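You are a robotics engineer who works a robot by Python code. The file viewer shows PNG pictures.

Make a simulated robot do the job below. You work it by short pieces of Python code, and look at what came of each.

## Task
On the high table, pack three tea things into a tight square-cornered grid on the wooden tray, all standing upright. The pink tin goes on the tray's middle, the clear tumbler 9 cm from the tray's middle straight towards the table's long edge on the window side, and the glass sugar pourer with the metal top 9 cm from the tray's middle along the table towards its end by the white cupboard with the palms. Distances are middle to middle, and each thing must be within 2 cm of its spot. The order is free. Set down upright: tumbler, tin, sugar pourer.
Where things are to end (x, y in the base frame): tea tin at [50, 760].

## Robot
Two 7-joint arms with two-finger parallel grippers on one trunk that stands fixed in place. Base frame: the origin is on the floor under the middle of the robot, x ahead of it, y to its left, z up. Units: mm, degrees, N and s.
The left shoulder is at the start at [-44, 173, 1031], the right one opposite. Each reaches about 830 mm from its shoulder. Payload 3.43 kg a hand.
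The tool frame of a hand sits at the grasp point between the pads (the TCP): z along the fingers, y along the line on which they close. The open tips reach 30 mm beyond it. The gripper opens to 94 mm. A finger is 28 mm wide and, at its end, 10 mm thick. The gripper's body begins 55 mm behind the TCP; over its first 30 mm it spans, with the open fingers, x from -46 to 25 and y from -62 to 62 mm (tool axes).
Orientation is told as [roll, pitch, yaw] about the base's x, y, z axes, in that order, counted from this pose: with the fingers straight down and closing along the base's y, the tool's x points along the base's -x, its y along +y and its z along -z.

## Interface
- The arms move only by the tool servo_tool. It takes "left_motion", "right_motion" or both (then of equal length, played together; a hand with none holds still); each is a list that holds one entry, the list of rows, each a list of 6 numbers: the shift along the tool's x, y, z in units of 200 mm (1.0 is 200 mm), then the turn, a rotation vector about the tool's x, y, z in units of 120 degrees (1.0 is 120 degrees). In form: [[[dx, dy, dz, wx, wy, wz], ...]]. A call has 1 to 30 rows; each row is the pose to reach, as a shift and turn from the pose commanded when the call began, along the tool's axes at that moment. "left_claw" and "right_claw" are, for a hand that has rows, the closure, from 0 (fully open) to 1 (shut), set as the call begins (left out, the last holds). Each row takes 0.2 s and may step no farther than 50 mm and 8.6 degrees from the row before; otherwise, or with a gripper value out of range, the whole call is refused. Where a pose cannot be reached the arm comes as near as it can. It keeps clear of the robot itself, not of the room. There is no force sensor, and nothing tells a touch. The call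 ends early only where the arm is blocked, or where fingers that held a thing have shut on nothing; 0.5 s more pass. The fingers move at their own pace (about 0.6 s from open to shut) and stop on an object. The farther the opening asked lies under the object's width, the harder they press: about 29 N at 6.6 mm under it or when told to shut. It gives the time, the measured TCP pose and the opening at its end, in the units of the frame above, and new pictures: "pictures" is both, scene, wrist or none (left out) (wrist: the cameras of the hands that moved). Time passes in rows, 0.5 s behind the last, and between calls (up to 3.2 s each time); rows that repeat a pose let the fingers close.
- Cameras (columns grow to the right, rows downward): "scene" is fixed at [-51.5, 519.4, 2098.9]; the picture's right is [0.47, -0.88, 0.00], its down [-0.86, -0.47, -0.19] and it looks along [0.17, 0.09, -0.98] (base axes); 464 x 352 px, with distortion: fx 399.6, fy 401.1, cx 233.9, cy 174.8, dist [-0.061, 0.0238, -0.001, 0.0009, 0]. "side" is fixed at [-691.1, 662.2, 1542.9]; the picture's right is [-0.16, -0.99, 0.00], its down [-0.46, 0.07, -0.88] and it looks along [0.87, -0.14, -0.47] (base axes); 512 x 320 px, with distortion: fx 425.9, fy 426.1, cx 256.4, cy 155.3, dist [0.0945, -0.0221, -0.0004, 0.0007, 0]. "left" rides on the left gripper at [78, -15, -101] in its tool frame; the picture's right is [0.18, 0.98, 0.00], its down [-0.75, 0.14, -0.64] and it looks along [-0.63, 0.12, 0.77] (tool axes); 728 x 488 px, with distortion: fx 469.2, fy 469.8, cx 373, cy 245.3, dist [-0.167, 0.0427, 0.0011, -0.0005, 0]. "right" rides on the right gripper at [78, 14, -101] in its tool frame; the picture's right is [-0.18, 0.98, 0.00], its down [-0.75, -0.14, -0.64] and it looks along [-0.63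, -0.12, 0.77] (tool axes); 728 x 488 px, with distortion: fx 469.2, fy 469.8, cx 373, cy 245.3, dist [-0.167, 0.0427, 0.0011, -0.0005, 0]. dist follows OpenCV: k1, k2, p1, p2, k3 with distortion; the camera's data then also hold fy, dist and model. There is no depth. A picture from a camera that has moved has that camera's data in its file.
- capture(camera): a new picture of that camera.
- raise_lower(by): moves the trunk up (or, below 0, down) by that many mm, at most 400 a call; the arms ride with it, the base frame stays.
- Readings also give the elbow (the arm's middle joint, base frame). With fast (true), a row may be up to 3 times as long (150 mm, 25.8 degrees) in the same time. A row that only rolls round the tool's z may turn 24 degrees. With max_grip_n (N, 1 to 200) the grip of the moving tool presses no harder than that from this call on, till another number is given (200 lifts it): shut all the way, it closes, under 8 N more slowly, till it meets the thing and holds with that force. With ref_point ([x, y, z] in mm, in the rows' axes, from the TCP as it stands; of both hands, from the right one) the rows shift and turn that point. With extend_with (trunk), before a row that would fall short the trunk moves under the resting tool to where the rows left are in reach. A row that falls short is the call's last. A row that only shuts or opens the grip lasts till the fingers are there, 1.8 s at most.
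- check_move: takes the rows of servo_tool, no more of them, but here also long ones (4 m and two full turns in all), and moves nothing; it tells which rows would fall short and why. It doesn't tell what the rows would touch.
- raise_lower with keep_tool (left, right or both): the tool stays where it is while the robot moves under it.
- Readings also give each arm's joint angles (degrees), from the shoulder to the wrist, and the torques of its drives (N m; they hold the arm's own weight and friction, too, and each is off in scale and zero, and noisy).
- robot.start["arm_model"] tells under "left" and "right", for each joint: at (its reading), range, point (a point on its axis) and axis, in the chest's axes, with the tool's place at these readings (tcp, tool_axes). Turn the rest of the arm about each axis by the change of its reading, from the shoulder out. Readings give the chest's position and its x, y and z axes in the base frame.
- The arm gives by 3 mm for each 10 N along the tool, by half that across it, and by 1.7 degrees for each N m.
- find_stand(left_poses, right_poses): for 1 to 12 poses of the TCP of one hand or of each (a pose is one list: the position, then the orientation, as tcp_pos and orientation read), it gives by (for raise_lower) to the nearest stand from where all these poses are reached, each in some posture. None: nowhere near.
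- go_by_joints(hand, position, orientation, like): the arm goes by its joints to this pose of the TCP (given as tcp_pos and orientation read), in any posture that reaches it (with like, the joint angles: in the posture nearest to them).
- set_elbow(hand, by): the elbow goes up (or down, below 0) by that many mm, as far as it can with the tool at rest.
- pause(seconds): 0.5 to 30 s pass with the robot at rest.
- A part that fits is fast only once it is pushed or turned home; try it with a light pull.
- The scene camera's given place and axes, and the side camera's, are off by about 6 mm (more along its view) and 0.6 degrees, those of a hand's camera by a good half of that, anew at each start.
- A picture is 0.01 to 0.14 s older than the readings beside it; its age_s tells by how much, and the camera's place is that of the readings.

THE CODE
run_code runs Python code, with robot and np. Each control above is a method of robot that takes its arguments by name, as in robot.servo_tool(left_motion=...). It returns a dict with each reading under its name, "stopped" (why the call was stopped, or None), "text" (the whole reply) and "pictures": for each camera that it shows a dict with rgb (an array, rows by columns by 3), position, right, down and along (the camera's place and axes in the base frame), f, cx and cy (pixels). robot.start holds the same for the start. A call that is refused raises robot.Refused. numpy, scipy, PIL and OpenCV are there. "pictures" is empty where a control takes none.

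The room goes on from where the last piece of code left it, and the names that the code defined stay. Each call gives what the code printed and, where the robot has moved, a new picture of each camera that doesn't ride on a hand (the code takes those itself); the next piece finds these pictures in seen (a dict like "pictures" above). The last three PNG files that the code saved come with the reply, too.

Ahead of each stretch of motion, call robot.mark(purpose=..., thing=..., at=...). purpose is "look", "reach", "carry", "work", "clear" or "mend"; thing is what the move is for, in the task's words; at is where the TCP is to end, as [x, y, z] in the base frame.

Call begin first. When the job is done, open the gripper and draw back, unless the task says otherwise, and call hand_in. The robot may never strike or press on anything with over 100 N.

Request:
begin()

```text
The code runs in /workdir/runs/start0.
time: 0.0
left_tcp_pos: [176.3, 240.4, 1307.1]
left_orientation: [0.0, -0.1, -0.1]
left_gripper_width: 94.1
left_joint angles: [40.1, -24.5, 36.6, 76.1, -5.5, 115.2, -8.9]
left_joint torques: [-0.75, -2.8, 0.29, -4.34, 0.02, -0.01, 0.07]
left_elbow: [-75.7, 196.4, 1353.1]
right_tcp_pos: [295.0, 42.2, 1243.6]
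right_orientation: [0.0, -0.2, -0.1]
right_gripper_width: 94.0
right_joint angles: [-66.2, 26.6, -26.4, 57.2, -8.3, 106.7, 38.4]
right_joint torques: [-3.99, -8.14, -0.14, -5.78, 0.03, -0.07, 0.08]
right_elbow: [72.1, -125.7, 1331.8]
trunk travel left (down, up): [-305.0, 30.0]
chest position: [-73.4, 0.5, 1033.9]
chest axes: [[0.9932, 0.0, -0.1163], [0.0, 1.0, 0.0], [0.1163, 0.0, 0.9932]]
at 0 s; pictures: scene, side
```

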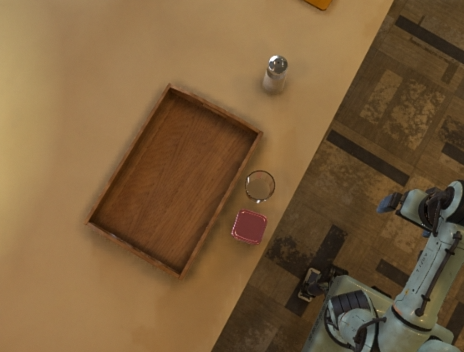

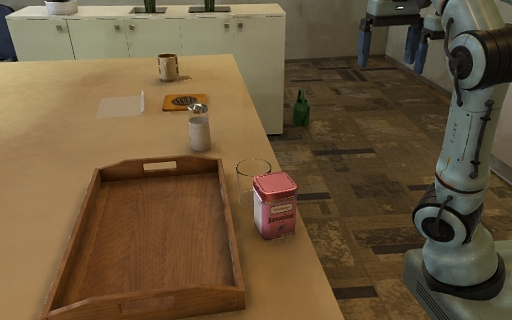

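```python
import numpy as np, cv2
from PIL import Image
print(robot.start.keys())
print(robot.start['text'])
print(robot.start['arm_model'])
P={}
for c in ['scene','side','left','right']:
    r=robot.capture(camera=c)
    p=r['pictures'][c]; P[c]=p
    print(c,{k:v for k,v in p.items() if k!='rgb'})
def save(p,name,s=2,box=None):
    im=Image.fromarray(p['rgb'] if isinstance(p,dict) else p)
    if box: im=im.crop(box)
    im=im.resize((int(im.width*s),int(im.height*s)),Image.BICUBIC); im.save(name)
save(P['scene'],'scene.png',3); save(P['side'],'side.png',3); save(P['left'],'left.png',1.5)
```

```text
dict_keys(['stopped', 'text', 'time', 'left_tcp_pos', 'left_orientation', 'left_gripper_width', 'left_joint angles', 'left_joint torques', 'left_elbow', 'right_tcp_pos', 'right_orientation', 'right_gripper_width', 'right_joint angles', 'right_joint torques', 'right_elbow', 'trunk travel left (down, up)', 'chest position', 'chest axes', 'pictures', 'arm_model'])
time: 0.0
left_tcp_pos: [176.3, 240.4, 1307.1]
left_orientation: [0.0, -0.1, -0.1]
left_gripper_width: 94.1
left_joint angles: [40.1, -24.5, 36.6, 76.1, -5.5, 115.2, -8.9]
left_joint torques: [-0.75, -2.8, 0.29, -4.34, 0.02, -0.01, 0.07]
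left_elbow: [-75.7, 196.4, 1353.1]
right_tcp_pos: [295.0, 42.2, 1243.6]
right_orientation: [0.0, -0.2, -0.1]
right_gripper_width: 94.0
right_joint angles: [-66.2, 26.6, -26.4, 57.2, -8.3, 106.7, 38.4]
right_joint torques: [-3.99, -8.14, -0.14, -5.78, 0.03, -0.07, 0.08]
right_elbow: [72.1, -125.7, 1331.8]
trunk travel left (down, up): [-305.0, 30.0]
chest position: [-73.4, 0.5, 1033.9]
chest axes: [[0.9932, 0.0, -0.1163], [0.0, 1.0, 0.0], [0.1163, 0.0, 0.9932]]
{'left': {'at': [40.14, -24.49, 36.58, 76.05, -5.47, 115.16, -8.89], 'range': [[-129.0, 129.0], [-84.0, 118.0], [-147.0, 147.0], [2.0, 147.0], [-164.0, 164.0], [-115.0, 115.0], [-172.0, 172.0]], 'point': [[30.0, 119.2, -148.5], [30.0, 173.4, 0.0], [-0.7, 179.4, 91.6], [-38.7, 197.7, 316.1], [22.2, 212.0, 396.2], [191.9, 240.3, 502.7], [200.1, 240.3, 433.2]], 'axis': [[0.0, 0.3429, 0.9394], [-0.6446, 0.7182, -0.2622], [0.3169, -0.0611, -0.9465], [-0.103, 0.9898, -0.0984], [-0.8387, -0.1396, -0.5264], [-0.1535, 0.988, -0.0174], [-0.1164, -0.0006, 0.9932]], 'slides': [False, False, False, False, False, False, False], 'tcp': [215.8, 240.4, 299.1], 'tool_axes': [[-0.9932, 0.0, -0.1164], [0.0, 1.0, 0.0006], [0.1164, 0.0006, -0.9932]]}, 'right': {'at': [-66.21, 26.59, -26.38, 57.22, -8.35, 106.71, 38.39], 'range': [[-129.0, 129.0], [-84.0, 118.0], [-147.0, 147.0], [2.0, 147.0], [-164.0, 164.0], [-115.0, 115.0], [-172.0, 172.0]], 'point': [[30.0, -119.2, -148.5], [30.0, -173.4, 0.0], [47.5, -165.9, 94.8], [114.1, -124.9, 309.5], [173.2, -78.6, 377.9], [317.2, 41.9, 453.6], [325.4, 41.9, 384.1]], 'axis': [[0.0, 0.3429, -0.9394], [-0.915, 0.379, 0.1383], [0.1806, 0.0781, 0.9805], [-0.6594, 0.7493, 0.0618], [0.7114, 0.5952, 0.3739], [-0.6171, 0.7835, -0.0732], [0.1178, 0.0, -0.9931]], 'slides': [False, False, False, False, False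, False, False], 'tcp': [341.3, 41.9, 250.0], 'tool_axes': [[-0.9931, -0.0004, -0.1178], [-0.0004, 1.0, -0.0001], [0.1178, 0.0, -0.9931]]}}
scene {'position': array([ -51.5,  519.4, 2098.9]), 'right': array([ 0.4739, -0.8806,  0.    ]), 'down': array([-0.8641, -0.465 , -0.1924]), 'along': array([ 0.1695,  0.0912, -0.9813]), 'f': 399.6, 'cx': 233.9, 'cy': 174.8, 'fy': 401.1, 'dist': array([-0.061 ,  0.0238, -0.001 ,  0.0009,  0.    ]), 'model': 'radial', 'age_s': 0.064}
side {'position': array([-691.1,  662.2, 1542.9]), 'right': array([-0.156 , -0.9878,  0.    ]), 'down': array([-0.4608,  0.0728, -0.8845]), 'along': array([ 0.8737, -0.138 , -0.4665]), 'f': 425.9, 'cx': 256.4, 'cy': 155.3, 'fy': 426.1, 'dist': array([ 0.0945, -0.0221, -0.0004,  0.0007,  0.    ]), 'model': 'radial', 'age_s': 0.052}
left {'position': array([  97.6,  225.1, 1407.6]), 'right': array([-1.839e-01,  9.829e-01, -1.000e-04]), 'down': array([0.7539, 0.1411, 0.6417]), 'along': array([ 0.6307,  0.1179, -0.7671]), 'f': 469.2, 'cx': 373.0, 'cy': 245.3, 'fy': 469.8, 'dist': array([-0.167 ,  0.0427,  0.0011, -0.0005,  0.    ]), 'model': 'radial', 'age_s': 0.03}
right {'position': array([ 218. ,   55.7, 1344.4]), 'right': array([1.841e-01, 9.829e-01, 1.000e-04]), 'down': array([ 0.7533, -0.1411,  0.6423]), 'along': array([ 0.6313, -0.1182, -0.7665]), 'f': 469.2, 'cx': 373.0, 'cy': 245.3, 'fy': 469.8, 'dist': array([-0.167 ,  0.0427,  0.0011, -0.0005,  0.    ]), 'model': 'radial', 'age_s': 0.039}
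at 0 s; pictures: scene.png, side.png, left.png
```

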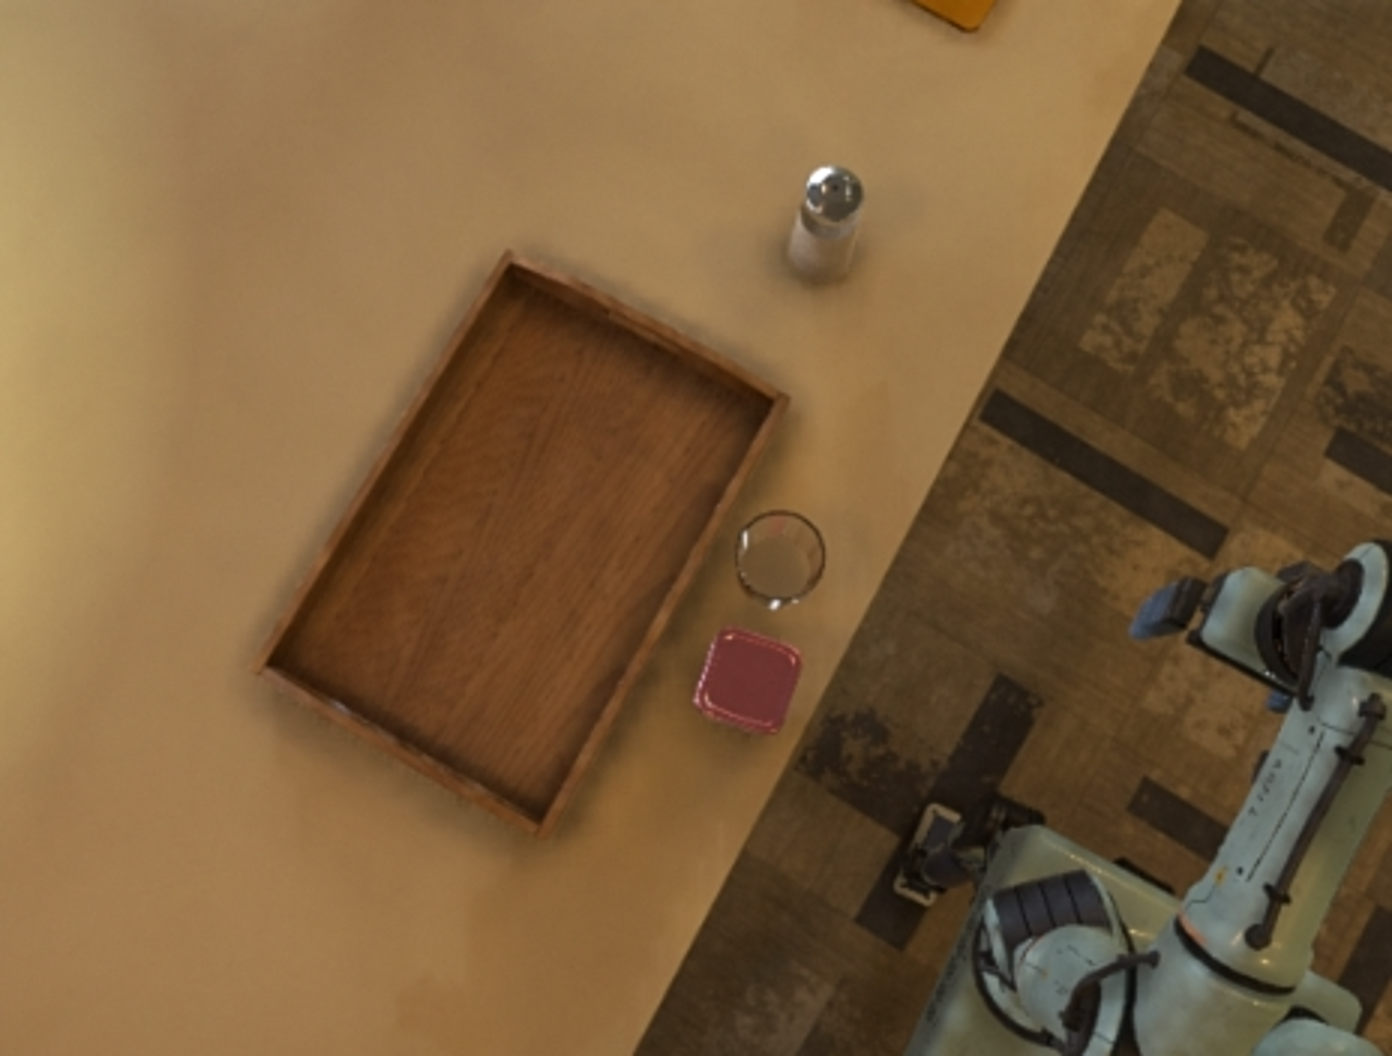

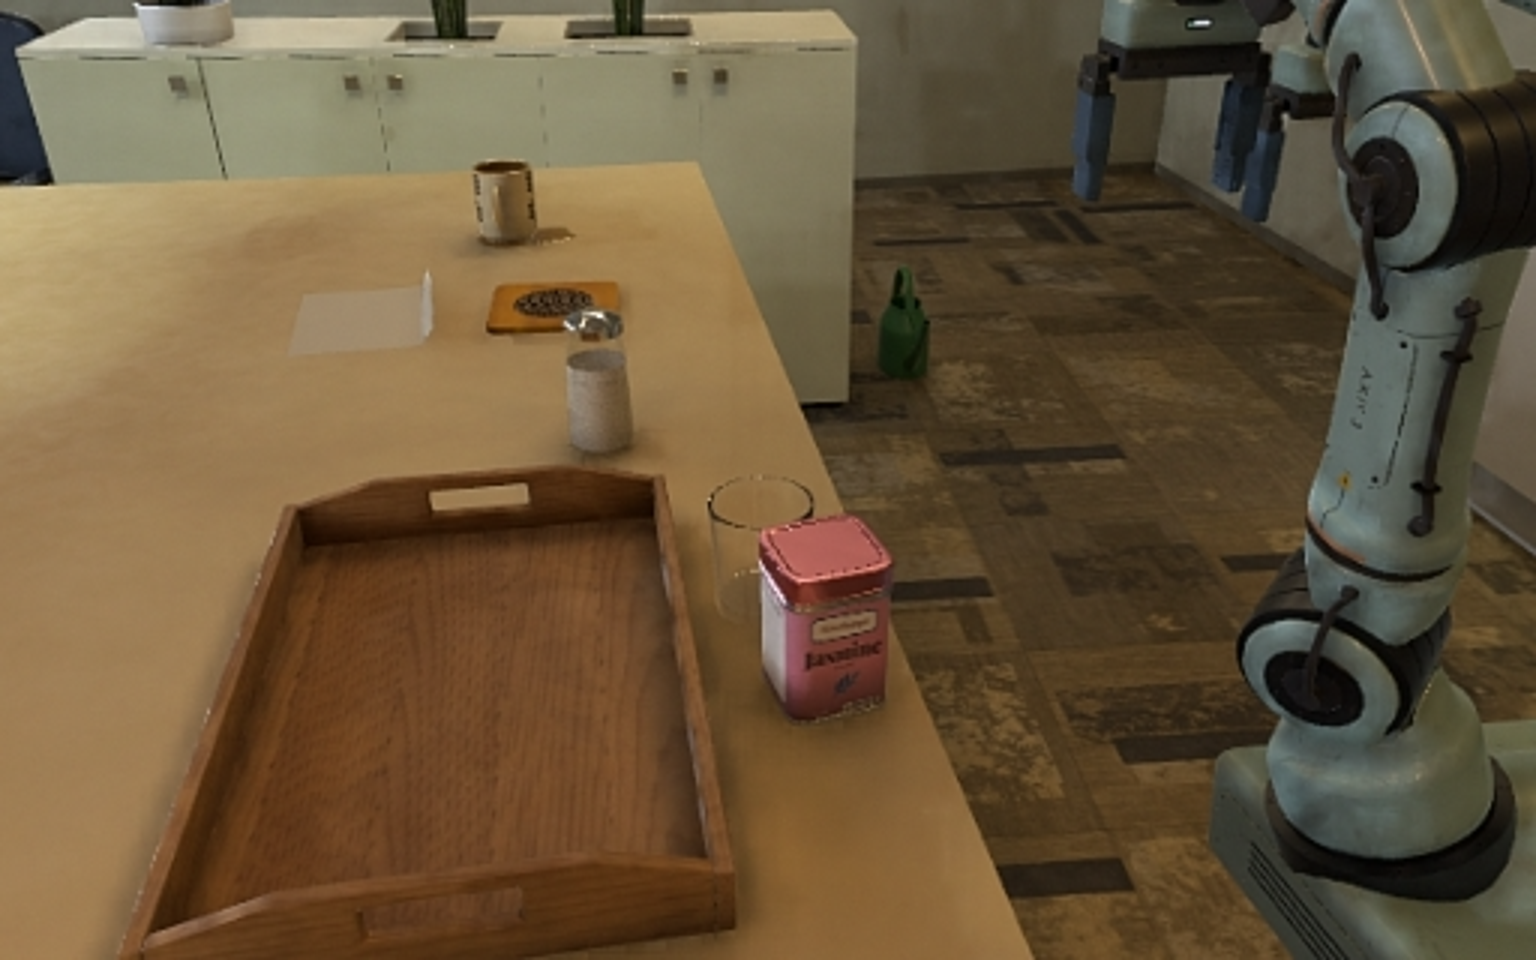

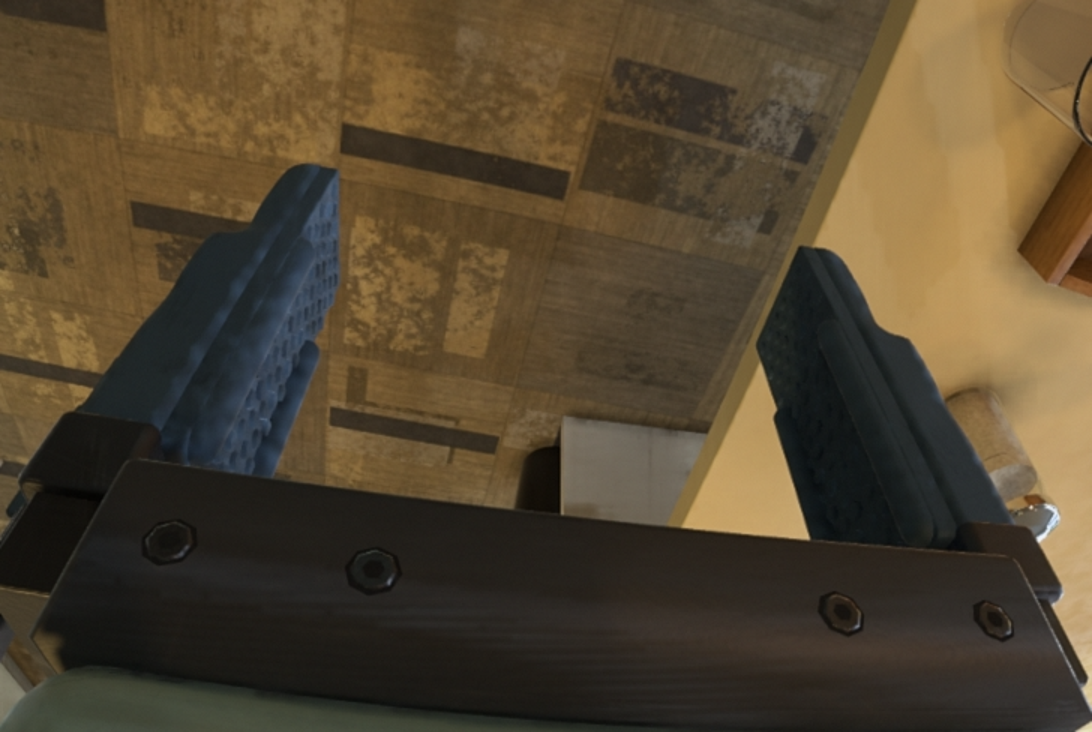

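```python
def Kd(p): return np.array([[p['f'],0,p['cx']],[0,p['fy'],p['cy']],[0,0,1.]]), np.array(p['dist'],float)
def Rm(p): return np.array([p['right'],p['down'],p['along']],float)
def ray(p,u,v):
    K,d=Kd(p); x=cv2.undistortPointsIter(np.array([[[u,v]]],float),K,d,None,None,(cv2.TERM_CRITERIA_COUNT|cv2.TERM_CRITERIA_EPS,100,1e-9))[0,0]
    r=Rm(p).T@np.array([x[0],x[1],1]); return np.array(p['position'],float), r/np.linalg.norm(r)
def atz(p,u,v,z):
    o,r=ray(p,u,v); return o+r*(z-o[2])/r[2]
def proj(p,X):
    K,d=Kd(p); X=np.atleast_2d(np.array(X,float)); Y=(X-np.array(p['position']))@Rm(p).T
    return cv2.projectPoints(Y,np.zeros(3),np.zeros(3),K,d)[0][:,0]
def tri(*obs):
    A=np.zeros((3,3));b=np.zeros(3)
    rs=[ray(*o) for o in obs]
    for o,r in rs:
        M=np.eye(3)-np.outer(r,r);A+=M;b+=M@o
    X=np.linalg.solve(A,b)
    return X.round(1),[round(float(np.linalg.norm(np.cross(X-o,r))),1) for o,r in rs]
from PIL import ImageDraw
def zoom(p,box,s,name,pts=None,lines=None,grid=10):
    im=Image.fromarray(p['rgb']).crop(box); im=im.resize((im.width*s,im.height*s),Image.BICUBIC)
    d=ImageDraw.Draw(im)
    f=lambda q:((q[0]-box[0]+.5)*s,(q[1]-box[1]+.5)*s)
    if grid:
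        for u in range((box[0]//grid+1)*grid,box[2],grid):
            x=f((u,0))[0]; d.line([x,0,x,8],fill='cyan'); d.text((x+2,8),str(u),fill='cyan')
        for v in range((box[1]//grid+1)*grid,box[3],grid):
            y=f((0,v))[1]; d.line([0,y,8,y],fill='cyan'); d.text((10,y-5),str(v),fill='cyan')
    if pts is not None:
        for q in proj(p,pts):
            x,y=f(q); d.ellipse([x-2,y-2,x+2,y+2],fill='lime')
    if lines is not None:
        for L in lines:
            d.line([f(q) for q in proj(p,L)],fill='lime',width=1)
    im.save(name)
def avg(c,n=8):
    ps=[robot.capture(camera=c)['pictures'][c] for i in range(n)]
    p=dict(ps[-1]); p['rgb']=np.mean([q['rgb'].astype(float) for q in ps],0).round().astype(np.uint8); return p
S=avg('scene',4); D=avg('side',4)
zoom(S,(215,155,295,255),10,'a.png')
zoom(D,(225,150,310,250),10,'b.png')
s=lambda u,v:(S,u/3-.33,v/3-.33); d=lambda u,v:(D,u/3-.33,v/3-.33)
print('tray far-left',tri(s(508,251),d(286,506)))
print('tray far-right',tri(s(790,398),d(663,474)))
print('tray near-right',tri(s(541,838),d(735,868)))
print('tin top',tri(s(750,678),d(826,548)))
print('tumbler top',tri(s(780,556),d(761,502)))
print('sugar top',tri(s(835,188),d(595,315)))
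```

```text
tray far-left (array([ 282.2,  911.3, 1020.3]), [1.0, 1.0])
tray far-right (array([ 278.2,  603.4, 1026.3]), [1.2, 1.2])
tray near-right (array([-178. ,  606.4, 1026.3]), [5.8, 5.8])
tin top (array([  26.1,  514. , 1095.9]), [2.9, 2.9])
tumbler top (array([ 133.2,  540.9, 1074. ]), [2.0, 2.0])
sugar top (array([ 444.1,  650.2, 1110.9]), [1.9, 1.9])
at 0 s; pictures: a.png, b.png
```

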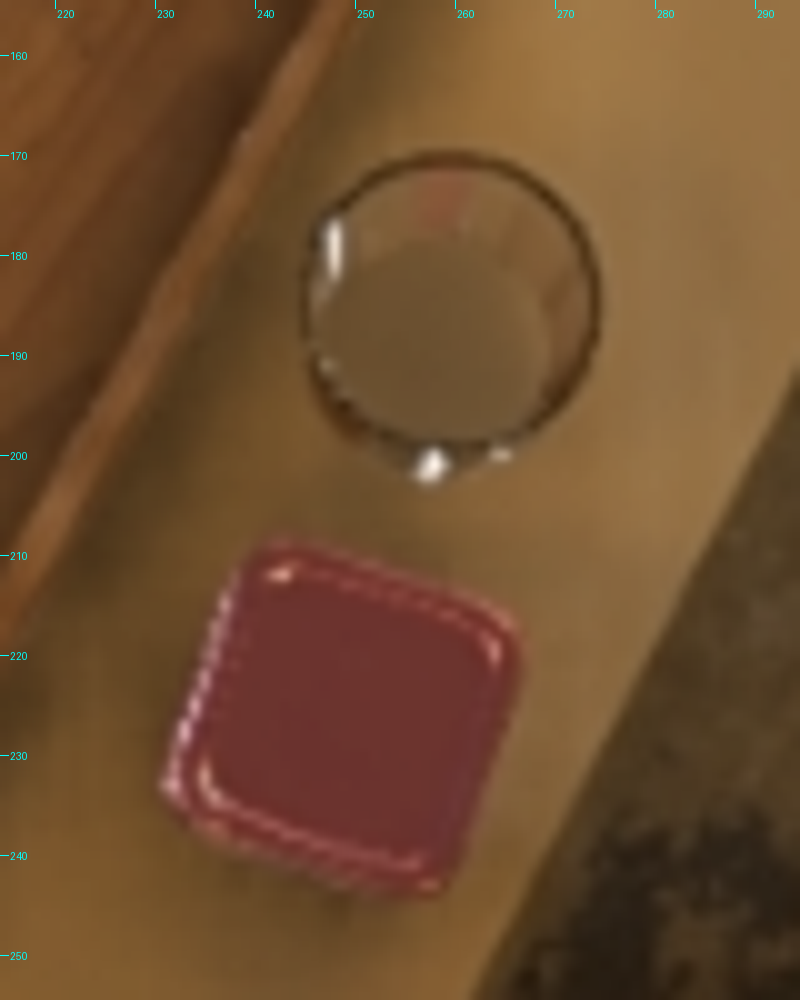

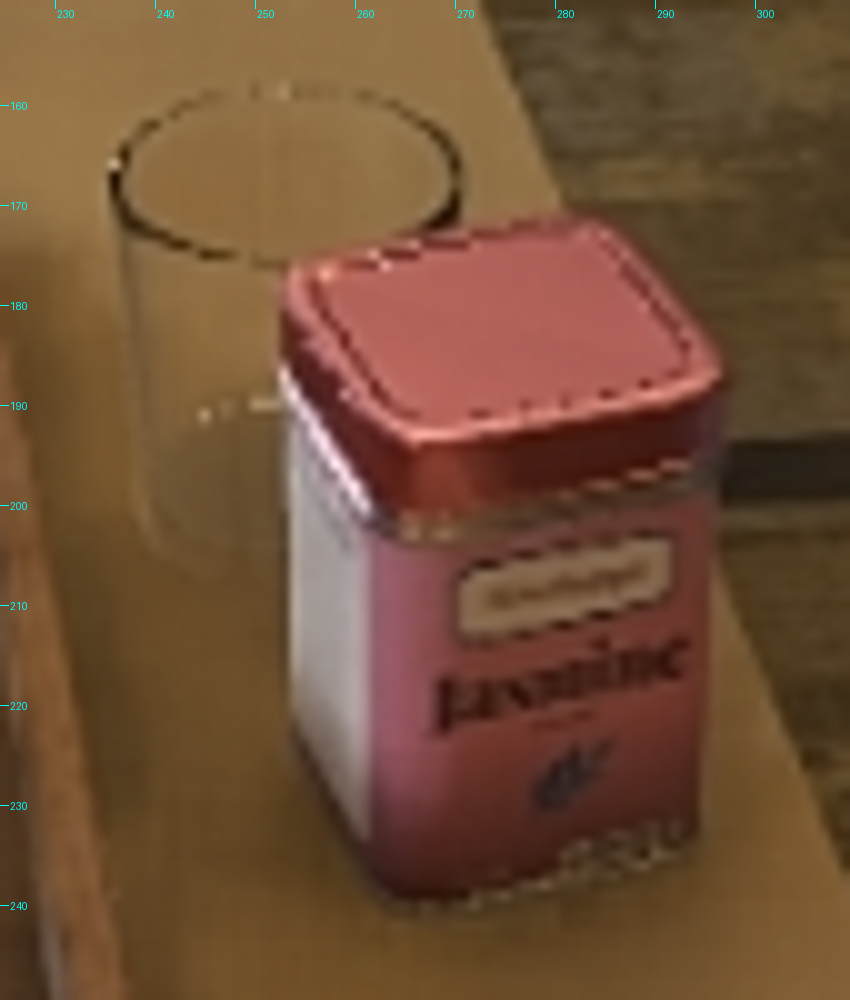

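```python
L0=avg('left',4)
zoom(S,(250,45,305,105),14,'a.png')
zoom(D,(175,95,225,160),14,'b.png')
zoom(L0,(560,0,728,400),3,'c.png',grid=20)
print('tray corner w/ left cam', tri((S,263,132.3),(D,220.7,157.7),(L0,1056/1.5,285/1.5)))
# table edge
for z in (960,970,980,990,1000):
    print(z,[atz(*s(u,v),z).round(0) for u,v in [(1181,0),(985,385),(634,1055)]],[atz(*d(u,v),z).round(0) for u,v in [(697,163),(803,410),(1032,958)]],[atz(L0,u/1.5,v/1.5,z).round(0) for u,v in [(917,0),(683,527)]])
```

```text
tray corner w/ left cam (array([ 273.2,  604.1, 1030.7]), [3.8, 2.4, 3.2])
960 [array([896., 444., 960.]), array([403., 445., 960.]), array([-311.,  450.,  960.])] [array([1554.,  438.,  960.]), array([524., 435., 960.]), array([-205.,  437.,  960.])] [array([135., 456., 960.]), array([653., 460., 960.])]
970 [array([888., 444., 970.]), array([399., 446., 970.]), array([-309.,  451.,  970.])] [array([1516.,  442.,  970.]), array([503., 439., 970.]), array([-213.,  441.,  970.])] [array([134., 451., 970.]), array([641., 454., 970.])]
980 [array([879., 445., 980.]), array([395., 447., 980.]), array([-307.,  451.,  980.])] [array([1477.,  446.,  980.]), array([482., 443., 980.]), array([-222.,  445.,  980.])] [array([133., 446., 980.]), array([629., 449., 980.])]
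990 [array([871., 446., 990.]), array([391., 447., 990.]), array([-304.,  452.,  990.])] [array([1438.,  450.,  990.]), array([461., 447., 990.]), array([-230.,  449.,  990.])] [array([132., 441., 990.]), array([616., 444., 990.])]
1000 [array([ 863.,  446., 1000.]), array([ 387.,  448., 1000.]), array([-302.,  453., 1000.])] [array([1400.,  454., 1000.]), array([ 440.,  450., 1000.]), array([-238.,  452., 1000.])] [array([ 131.,  436., 1000.]), array([ 604.,  439., 1000.])]
at 0 s; pictures: a.png, b.png, c.png
```

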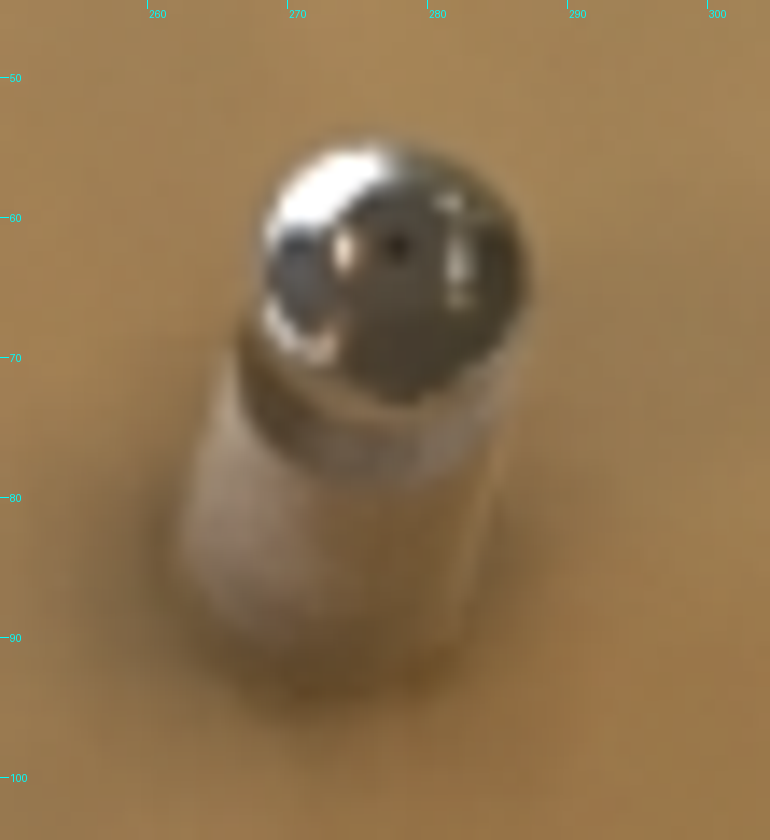

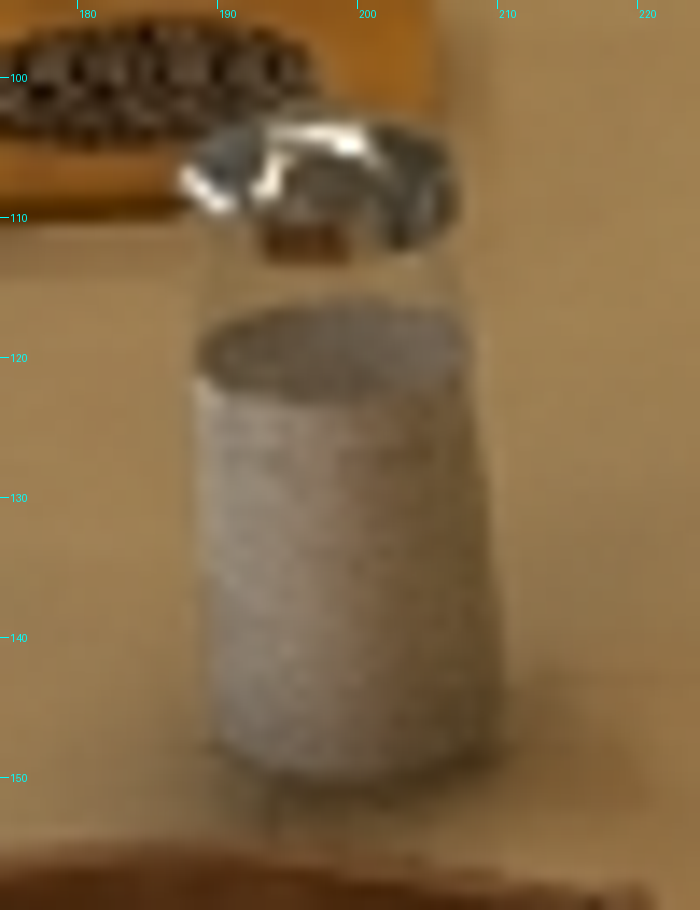

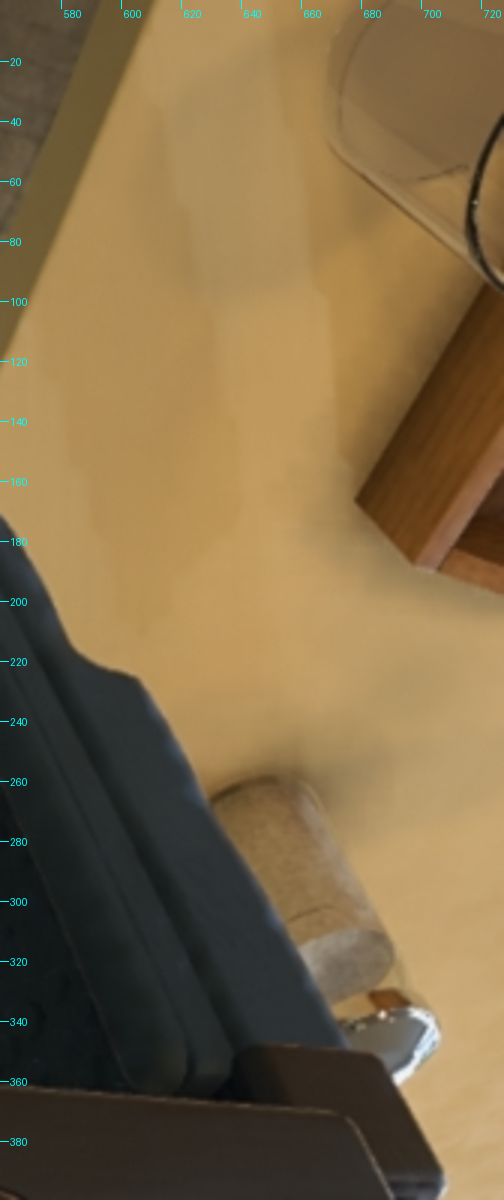

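```python
from scipy.spatial.transform import Rotation as Rot, Slerp
from scipy.optimize import least_squares
cs=[atz(*s(u,v),1026) for u,v in [(508,251),(790,398),(541,838),(253,670)]]
print(np.round(cs),np.mean(cs,0))
print('tumbler',[atz(S,u,v,1074).round(1) for u,v in [(244.5,185),(274.8,185),(259.6,169.5),(259.6,200)]])
print('tumbler side',[atz(D,u,v,1074).round(1) for u,v in [(235.3,167.5),(270.8,167)]])
e=[atz(S,u,v,1096) for u,v in [(238,212),(231,232),(266.5,222),(260.5,240),(245,208.3),(263,214),(235,238),(253,244)]]
print(np.round(e,1))
for i in range(0,8,2):
    v=e[i+1]-e[i]; print(np.degrees(np.arctan2(v[1],v[0])))
print('tin corner bottom',atz(D,266,241,980),'top',atz(D,266,193.5,1096))
print('tray corner bottom',tri((L0,678,166),(S,*proj(S,[277,604,980])[0])))
R0=np.diag([-1.,1,-1])
def ori2R(o): return Rot.from_euler('xyz',o,degrees=True).as_matrix()@R0
def R2ori(R): return Rot.from_matrix(R@R0.T).as_euler('xyz',degrees=True)
def RL(az,lean): return ori2R([0,-lean,az])
print(RL(90,45).round(2))
for name,p,az in [('tumb pick',[133,541,1050],70),('tumb place',[50,850,1060],82),('tin pick',[26,514,1063],100),('tin place',[50,760,1073],90),('sug pick',[444,650,1075],45),('sug place',[140,760,1085],90)]:
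    print(name,[(l,robot.find_stand(left_poses=[p+[0,-l,az]]).get('by')) for l in (0,15,25,35,45,55)])
print(robot.find_stand(left_poses=[[50,850,1060,0,-45,82]]))
```

```text
[[ 280.  910. 1026.]
 [ 278.  605. 1026.]
 [-177.  612. 1026.]
 [-174.  913. 1026.]] [  51.86397199  759.95900985 1026.        ]
tumbler [array([ 114.9,  577.6, 1074. ]), array([ 152.2,  508.2, 1074. ]), array([ 169.9,  562. , 1074. ]), array([  98.8,  524.9, 1074. ])]
tumbler side [array([ 136.7,  579.3, 1074. ]), array([ 126.5,  500.4, 1074. ])]
[[  43.   558.6 1096. ]
 [  -9.1  550.4 1096. ]
 [  54.8  483.9 1096. ]
 [   8.2  476.5 1096. ]
 [  59.6  547.4 1096. ]
 [  68.3  500.9 1096. ]
 [ -17.4  534.6 1096. ]
 [  -9.2  488.4 1096. ]]
-171.12754086759173
-170.99271614594304
-79.33604861967837
-79.96622508328531
tin corner bottom [-10.94783833 534.91739686 980.        ] top [ -12.3160694   536.31943725 1096.        ]
tray corner bottom (array([274.8, 604.2, 980.4]), [2.1, 2.1])
[[-0.   -1.    0.  ]
 [-0.71  0.    0.71]
 [-0.71  0.   -0.71]]
tumb pick [(0, 0.0), (15, 0.0), (25, 0.0), (35, 0.0), (45, 0.0), (55, 0.0)]
tumb place [(0, None), (15, None), (25, None), (35, None), (45, 0.0), (55, 0.0)]
tin pick [(0, 0.0), (15, 0.0), (25, 0.0), (35, 0.0), (45, 0.0), (55, 0.0)]
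tin place [(0, None), (15, 0.0), (25, 0.0), (35, 0.0), (45, 0.0), (55, 0.0)]
sug pick [(0, None), (15, None), (25, None), (35, None), (45, 0.0), (55, 0.0)]
sug place [(0, None), (15, None), (25, 0.0), (35, 0.0), (45, 0.0), (55, 0.0)]
{'stopped': None, 'text': 'by: 0.0', 'by': 0.0, 'pictures': {}}
at 0 s; pictures: scene, side
```

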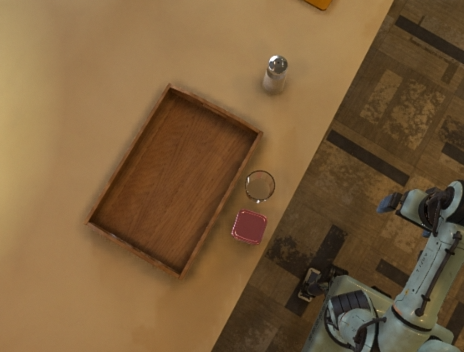

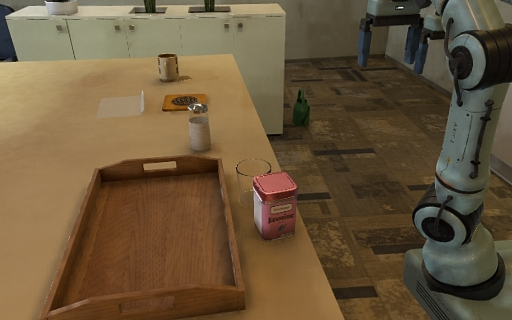

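```python
zoom(D,(85,148,235,198),10,'a.png')
zoom(D,(195,265,265,320),14,'b.png')
R1=avg('right',2); save(R1,'c.png',1.5)
```

```text
at 0 s; pictures: a.png, b.png, c.png
```

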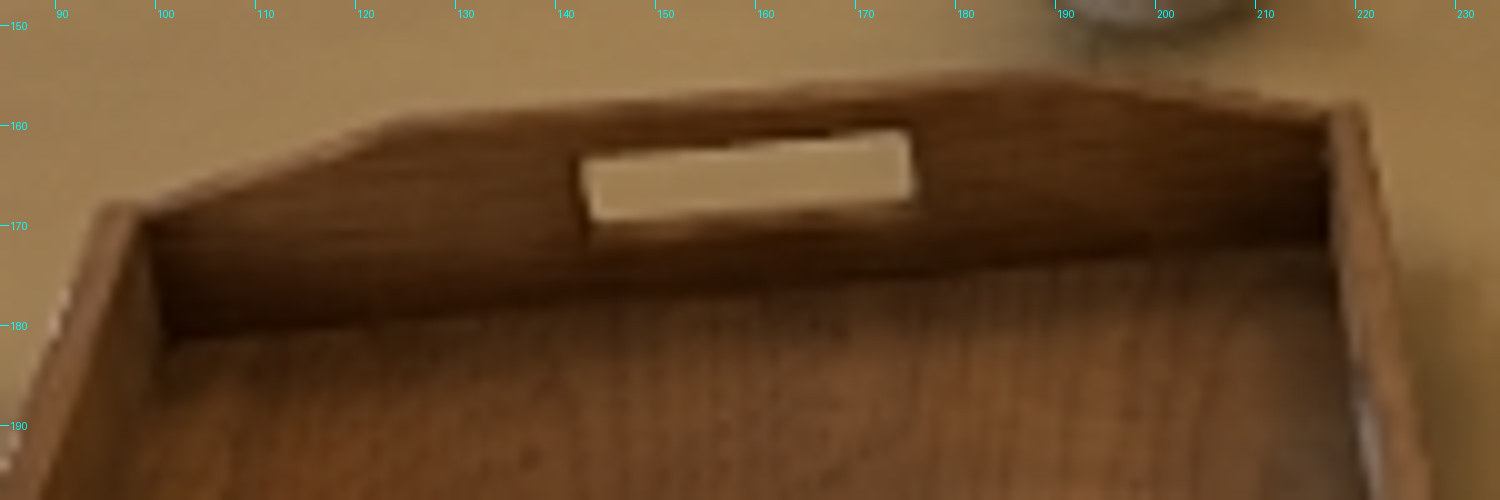

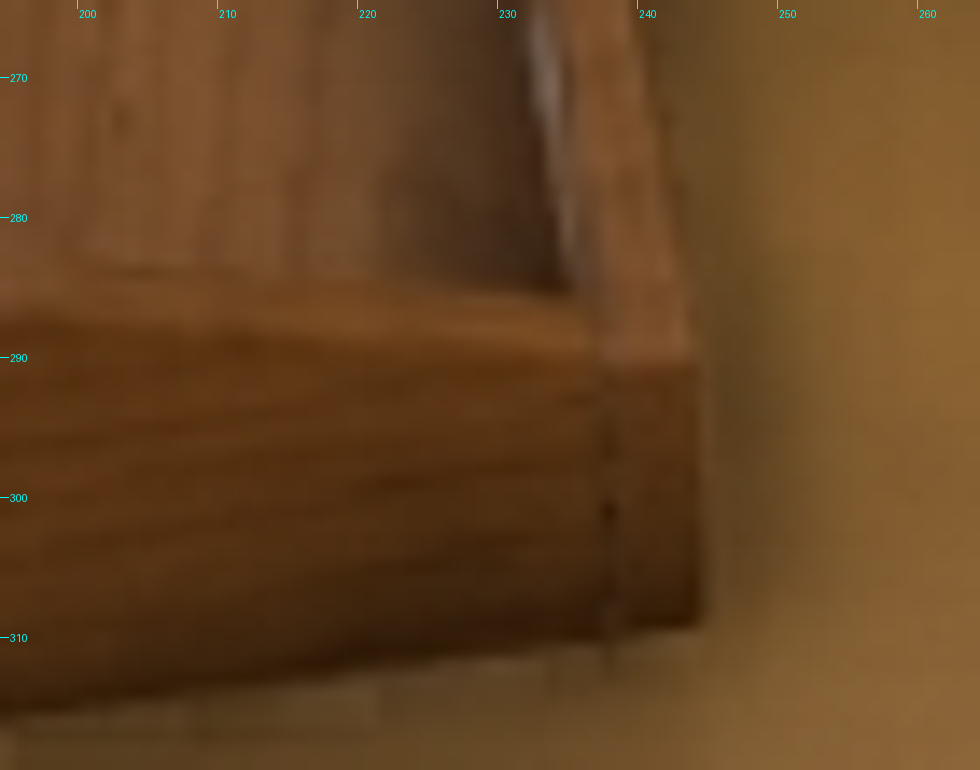

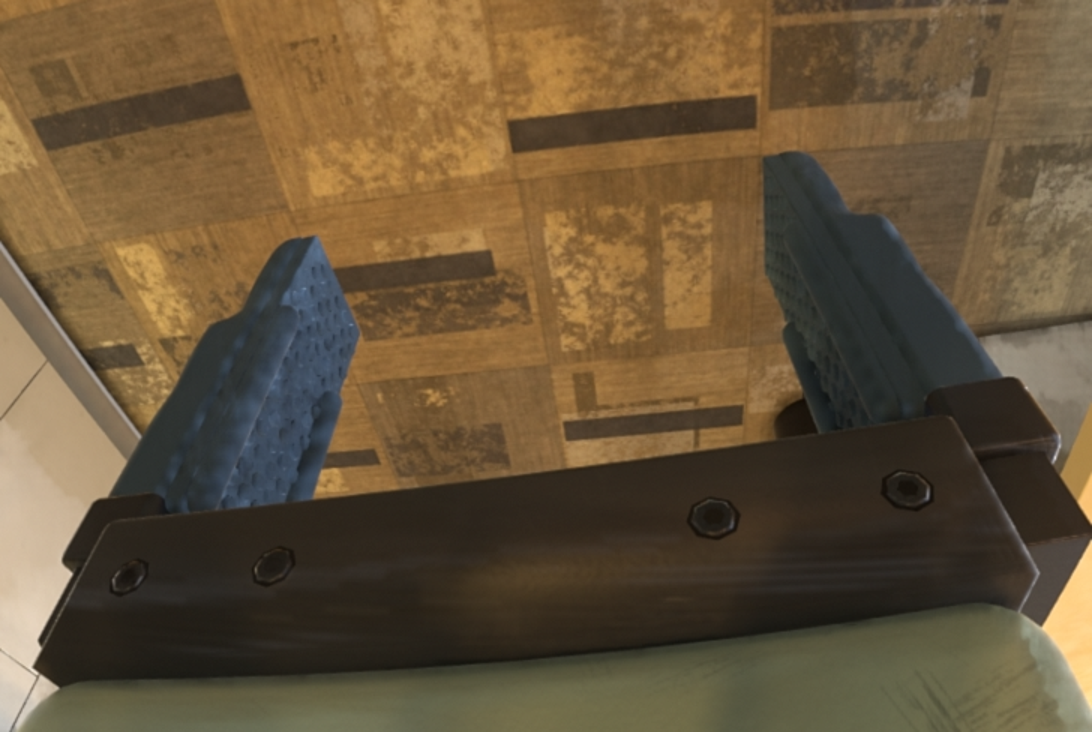

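```python
def zat(p,u,v,xy):
    o,r=ray(p,u,v); t=(np.array(xy[:2])-o[:2])@r[:2]/(r[:2]@r[:2]); return (o+t*r)[2]
a=atz(D,244.5,290.2,1026); print('outer',a,1026-zat(D,244.7,309.3,a))
a=atz(D,217.2,159.6,1026); print('inner R',a,1026-zat(D,217.6,172,a))
a=atz(D,98.6,169.6,1026); print('inner L',a,1026-zat(D,101.3,181.8,a))
AM=robot.start['arm_model']['left']
CH=(np.array(robot.start['chest position']),np.array(robot.start['chest axes']).T)
def fk(q,pts=False):
    R=np.eye(3);t=np.zeros(3);ps=[]
    for i in range(7):
        p=np.array(AM['point'][i]);ax=np.array(AM['axis'][i]);ps.append(CH[0]+CH[1]@(R@p+t))
        Ri=Rot.from_rotvec(ax/np.linalg.norm(ax)*np.radians(q[i]-AM['at'][i])).as_matrix()
        t=R@(p-Ri@p)+t;R=R@Ri
    P_=CH[0]+CH[1]@(R@np.array(AM['tcp'])+t); R_=CH[1]@R@np.array(AM['tool_axes']).T
    return (P_,R_,np.array(ps)) if pts else (P_,R_)
print(fk(AM['at'],True))
st=robot.start
cur={'p':np.array(st['left_tcp_pos'],float),'R':ori2R(st['left_orientation'])}
def torows(poses,c=None):
    c=c or cur
    return [[*(c['R'].T@(np.array(p)-c['p'])/200).tolist(),*(Rot.from_matrix(c['R'].T@R).as_rotvec(degrees=True)/120).tolist()] for p,R in poses]
for lean in (45,48,50):
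    Rg=RL(108,lean); g=np.array([133,541,1052.]); pre=g-115*Rg[:,2]
    r=robot.check_move(left_motion=[torows([(pre,Rg),(g,Rg),(g+[0,0,90],Rg),([90,720,1142],RL(92,lean)),([50,850,1085],RL(82,lean)),([50,850,1060],RL(82,lean))])])
    print(lean,r['text'])
```

```text
outer [-181.62420218  601.25919147 1026.        ] 42.11854820144413
inner R [ 269.3709123   611.74857475 1026.        ] 36.46480367362494
inner L [ 263.23055534  898.00563649 1026.        ] 34.623884348908746
(array([ 175.71789,  240.9    , 1305.86858]), array([[-9.9998356e-01,  6.9780000e-05,  9.9320000e-05],
       [ 0.0000000e+00,  1.0000000e+00,  6.0000000e-04],
       [-9.9320000e-05,  5.9592000e-04, -9.9998356e-01]]), array([[ -60.87455,  119.7    ,  882.9208 ],
       [ -43.604  ,  173.9    , 1030.411  ],
       [ -63.44216,  179.9    , 1124.95853],
       [ -75.07441,  198.2    , 1352.35133],
       [  -5.2729 ,  212.5    , 1424.82398],
       [ 175.65909,  240.8    , 1510.86367],
       [ 175.72048,  240.8    , 1440.88261]]))
45 every row is in reach
48 every row is in reach
50 every row is in reach
at 0 s; pictures: scene, side
```

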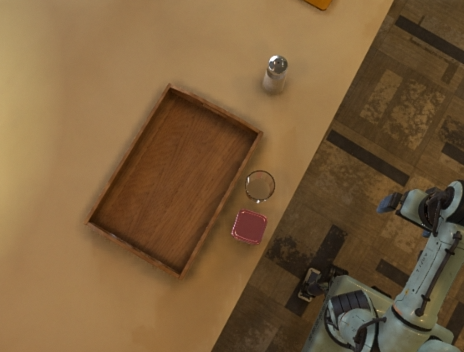

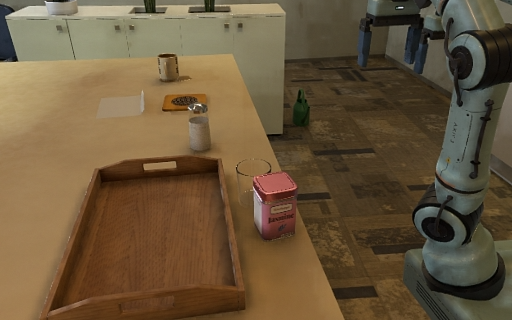

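```python
W=np.array([*cur['p'],0.,0.])   # x,y,z,azimuth,lean commanded
def path(wps,rad=40,v=42,w=7.5,nmin=3,acc=2.5,dec=3.0):
    pts=[W.copy()]+[np.array(x,float) for x in wps]
    rads=rad if isinstance(rad,(list,tuple)) else [rad]*len(pts)
    dense=[pts[0]]
    def line(a,b): 
        for t in np.linspace(0,1,40)[1:]: dense.append(a+(b-a)*t)
    last=pts[0]
    for i in range(1,len(pts)-1):
        a,b,c=pts[i-1],pts[i],pts[i+1]
        la=np.linalg.norm((b-a)[:3]);lc=np.linalg.norm((c-b)[:3])
        A=b+(a-b)*min(rads[i-1]/la,.5 if i>1 else .8);C=b+(c-b)*min(rads[i-1]/lc,.5 if i<len(pts)-2 else .8)
        line(last,A)
        for t in np.linspace(0,1,40)[1:]: dense.append((1-t)**2*A+2*t*(1-t)*b+t*t*C)
        last=C
    line(last,pts[-1]); dense=np.array(dense)
    dd=np.diff(dense,axis=0); cost=np.maximum(np.linalg.norm(dd[:,:3],axis=1)/v,np.linalg.norm(dd[:,3:],axis=1)/w)+1e-9
    cs=np.r_[0,np.cumsum(cost)]; n=max(nmin,int(np.ceil(cs[-1]+(acc+dec)/2)))
    tt=np.linspace(0,n,n*50+1); vel=np.minimum(1,np.minimum(tt/acc,(n-tt)/dec)); ss=np.r_[0,np.cumsum((vel[1:]+vel[:-1])/2)]; ss=ss/ss[-1]*cs[-1]
    sk=ss[50::50]
    return np.array([np.interp(sk,cs,dense[:,k]) for k in range(5)]).T
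def poses(Q): return [(q[:3],RL(q[3],q[4])) for q in Q]
def chk(Q): return robot.check_move(left_motion=[torows(poses(Q))])['text']
def show(r):
    for k in ['stopped','time','left_tcp_pos','left_orientation','left_gripper_width','left_joint angles','left_joint torques','left_elbow','chest position']: print(k,r.get(k))
def go(Q,**kw):
    global W,last
    r=robot.servo_tool(left_motion=[torows(poses(Q))],**kw); last=r
    W=np.array(Q[-1],float); cur['p']=W[:3].copy(); cur['R']=RL(W[3],W[4])
    print('aim',W.round(1)); show(r)
    if r['stopped'] or np.linalg.norm(np.array(r['left_tcp_pos'])-W[:3])>5: print('!!',r['text'])
    return r
def ik(p,R,q0):
    lo,hi=np.array(AM['range']).T
    def f(q):
        P_,R_=fk(q); return np.r_[P_-p,3*Rot.from_matrix(R_@R.T).as_rotvec(degrees=True),0.05*(q-q0)]
    r=least_squares(f,np.clip(q0,lo+.01,hi-.01),bounds=(lo,hi)); return r.x,np.linalg.norm(r.fun[:6])
Rg=RL(108,45); g=np.array([133,541,1052.]); pre=g-110*Rg[:,2]
Q=path([[*(pre-50*Rg[:,2]),100,42],[*pre,108,45]],rad=60)
print(len(Q),chk(Q))
q=np.array(AM['at'])
for (p,R),x in zip(poses(Q),Q):
    q,e=ik(p,R,q); print(x.round(0),q.round(0),round(e,1),fk(q,True)[2][3].round(0))
```

```text
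19 left hand would fall short: row 14 (row 14: the arm would meet the robot's body; short by 16.0 mm and 7.0 degrees; another posture of the arm reaches the last pose; with extend_with the robot looks for a place from which the rows are in reach)
[1.760e+02 2.430e+02 1.305e+03 1.000e+00 1.000e+00] [ 40. -25.  36.  76.  -5. 114.  -8.] 0.0 [ -76.  197. 1352.]
[ 176.  251. 1300.    5.    2.] [ 41. -27.  33.  79.  -4. 112.  -7.] 0.0 [ -83.  191. 1352.]
[ 175.  263. 1291.   12.    5.] [ 41. -29.  30.  82.  -4. 107.  -5.] 0.0 [ -93.  182. 1351.]
[ 175.  276. 1281.   18.    8.] [ 43. -32.  27.  86.  -3. 102.  -2.] 0.0 [-101.  172. 1350.]
[ 174.  288. 1272.   25.   10.] [ 44. -34.  25.  90.  -3.  97.   1.] 0.0 [-108.  161. 1348.]
[ 174.  301. 1262.   32.   13.] [ 46. -36.  23.  93.  -3.  93.   4.] 0.0 [-112.  149. 1347.]
[ 173.  314. 1253.   38.   16.] [ 48. -38.  22.  97.  -3.  88.   8.] 0.0 [-114.  138. 1345.]
[ 173.  327. 1243.   45.   19.] [ 51. -40.  21. 100.  -3.  83.  12.] 0.0 [-113.  126. 1344.]
[ 172.  340. 1234.   51.   22.] [ 54. -42.  21. 103.  -4.  78.  16.] 0.0 [-110.  113. 1342.]
[ 171.  353. 1225.   58.   24.] [ 57. -43.  22. 106.  -5.  74.  20.] 0.0 [-103.  101. 1341.]
[ 171.  365. 1215.   65.   27.] [ 61. -44.  23. 109.  -6.  69.  25.] 0.0 [ -92.   89. 1340.]
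[ 170.  378. 1206.   71.   30.] [ 66. -45.  25. 111.  -6.  65.  30.] 0.0 [ -78.   78. 1338.]
[ 170.  391. 1196.   78.   33.] [ 71. -46.  27. 113.  -7.  62.  36.] 0.0 [ -61.   68. 1337.]
[ 169.  405. 1186.   85.   36.] [ 77. -46.  30. 114.  -8.  58.  41.] 0.0 [ -39.   60. 1334.]
[ 167.  419. 1175.   91.   38.] [ 83. -47.  34. 116.  -9.  55.  47.] 0.0 [ -13.   55. 1331.]
[ 165.  435. 1161.   98.   41.] [ 91. -47.  37. 117. -10.  53.  53.] 0.0 [  16.   54. 1326.]
[ 162.  450. 1147.  104.   43.] [ 98. -47.  41. 117. -11.  50.  58.] 0.0 [  43.   57. 1320.]
[ 159.  463. 1135.  107.   45.] [102. -47.  44. 118. -11.  48.  61.] 0.0 [  61.   62. 1316.]
[ 157.  467. 1130.  108.   45.] [104. -47.  45. 118. -11.  47.  62.] 0.0 [  67.   64. 1315.]
at 0 s; pictures: scene, side
```

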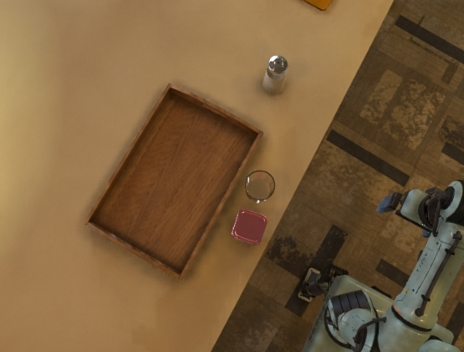

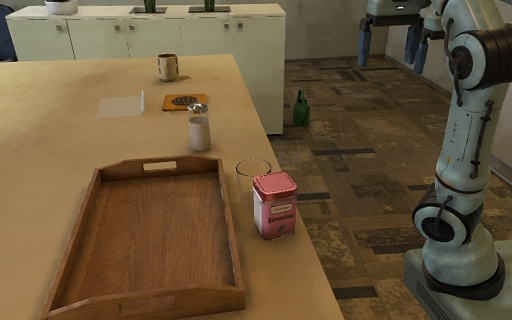

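```python
for az in (100,104,108):
  for lean in (42,45):
    h=np.array([np.cos(np.radians(az)),np.sin(np.radians(az)),0])
    for back,up in ((78,78),(45,85)):
        pre=g-back*h+[0,0,up]
        Q=path([[*pre,az,lean]])
        Q2=np.vstack([Q,[[*g,az,lean],[*(g+[0,0,80]),az,lean],[85,720,1132,90,lean],[50,850,1085,82,lean],[50,850,1058,82,lean]]])
        sl=Slerp([0,1],Rot.from_matrix([cur['R'],RL(az,lean)]))
        ps=[(cur['p']+(pre-cur['p'])*t,sl(t).as_matrix()) for t in np.linspace(0,1,18)[1:]]+poses(Q2[-5:])
        print(az,lean,back,len(Q),chk(Q2)[:150],'|| slerp:',robot.check_move(left_motion=[torows(ps)])['text'][:150])
```

```text
100 42 78 18 left hand would fall short: row 13 (row 13: the arm would meet the robot's body; short by 9.0 mm and 4.0 degrees; another posture of the arm reaches t || slerp: every row is in reach
100 42 45 18 every row is in reach || slerp: every row is in reach
100 45 78 18 left hand would fall short: row 12 (row 12: the arm would meet the robot's body; short by 9.0 mm and 4.0 degrees; another posture of the arm reaches t || slerp: every row is in reach
100 45 45 18 every row is in reach || slerp: every row is in reach
104 42 78 18 every row is in reach || slerp: every row is in reach
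104 42 45 18 every row is in reach || slerp: every row is in reach
104 45 78 18 left hand would fall short: row 12 (row 12: the arm would meet the robot's body; short by 8.0 mm and 3.0 degrees; another posture of the arm reaches t || slerp: every row is in reach
104 45 45 18 every row is in reach || slerp: every row is in reach
108 42 78 19 every row is in reach || slerp: every row is in reach
108 42 45 19 every row is in reach || slerp: every row is in reach
108 45 78 19 left hand would fall short: row 14 (row 14: the arm would meet the robot's body; short by 17.0 mm and 7.0 degrees; another posture of the arm reaches  || slerp: every row is in reach
108 45 45 19 every row is in reach || slerp: every row is in reach
at 0 s; pictures: scene, side
```

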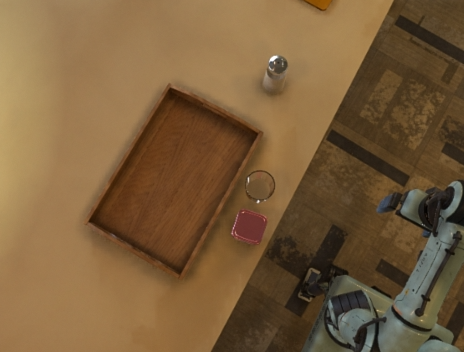

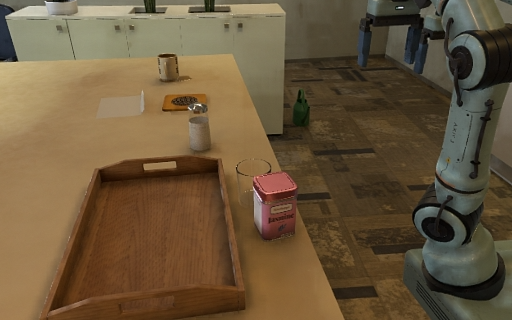

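```python
az,lean=104,43
h=np.array([np.cos(np.radians(az)),np.sin(np.radians(az)),0]); pre=g-52*h+[0,0,84]
def ease(n,acc=2.5,dec=3.):
    tt=np.linspace(0,n,n*50+1); vel=np.minimum(1,np.minimum(tt/acc,(n-tt)/dec)); ss=np.r_[0,np.cumsum((vel[1:]+vel[:-1])/2)]; return (ss/ss[-1])[50::50]
sl=Slerp([0,1],Rot.from_matrix([cur['R'],RL(az,lean)]))
ps=[(cur['p']+(pre-cur['p'])*t,sl(min(t,1)).as_matrix()) for t in ease(17)]
rest=poses(np.array([[*g,az,lean],[*(g+[0,0,80]),az,lean],[85,720,1132,90,lean],[50,855,1095,82,lean],[50,855,1058,82,lean]]))
t=robot.check_move(left_motion=[torows(ps+rest)])['text']; print(t)
if t.startswith('every'):
    robot.mark(purpose='reach',thing='clear tumbler',at=g.tolist())
    r=robot.servo_tool(left_motion=[torows(ps)],left_claw=0,pictures='wrist'); show(r)
    W=np.array([*pre,az,lean]); cur={'p':pre.copy(),'R':RL(az,lean)}
    L1=avg('left',3)
    def circ(c,rad,n=60): a=np.linspace(0,2*np.pi,n); return np.c_[c[0]+rad*np.cos(a),c[1]+rad*np.sin(a),np.full(n,c[2])]
    zoom(L1,(0,0,728,488),2,'a.png',lines=[circ([133,541,1074],39.5)],grid=50)
```

```text
every row is in reach
stopped None
time 3.9
left_tcp_pos [142.7, 489.0, 1135.4]
left_orientation [0.2, -43.2, 103.9]
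left_gripper_width 94.1
left_joint angles [93.3, -37.9, 38.0, 117.7, -22.4, 46.3, 64.8]
left_joint torques [-1.04, -1.58, -1.57, -5.26, -0.49, -0.48, 0.14]
left_elbow [23.1, 104.6, 1337.4]
chest position [-74.0, 0.7, 1036.2]
at 4 s; pictures: scene, side, a.png
```

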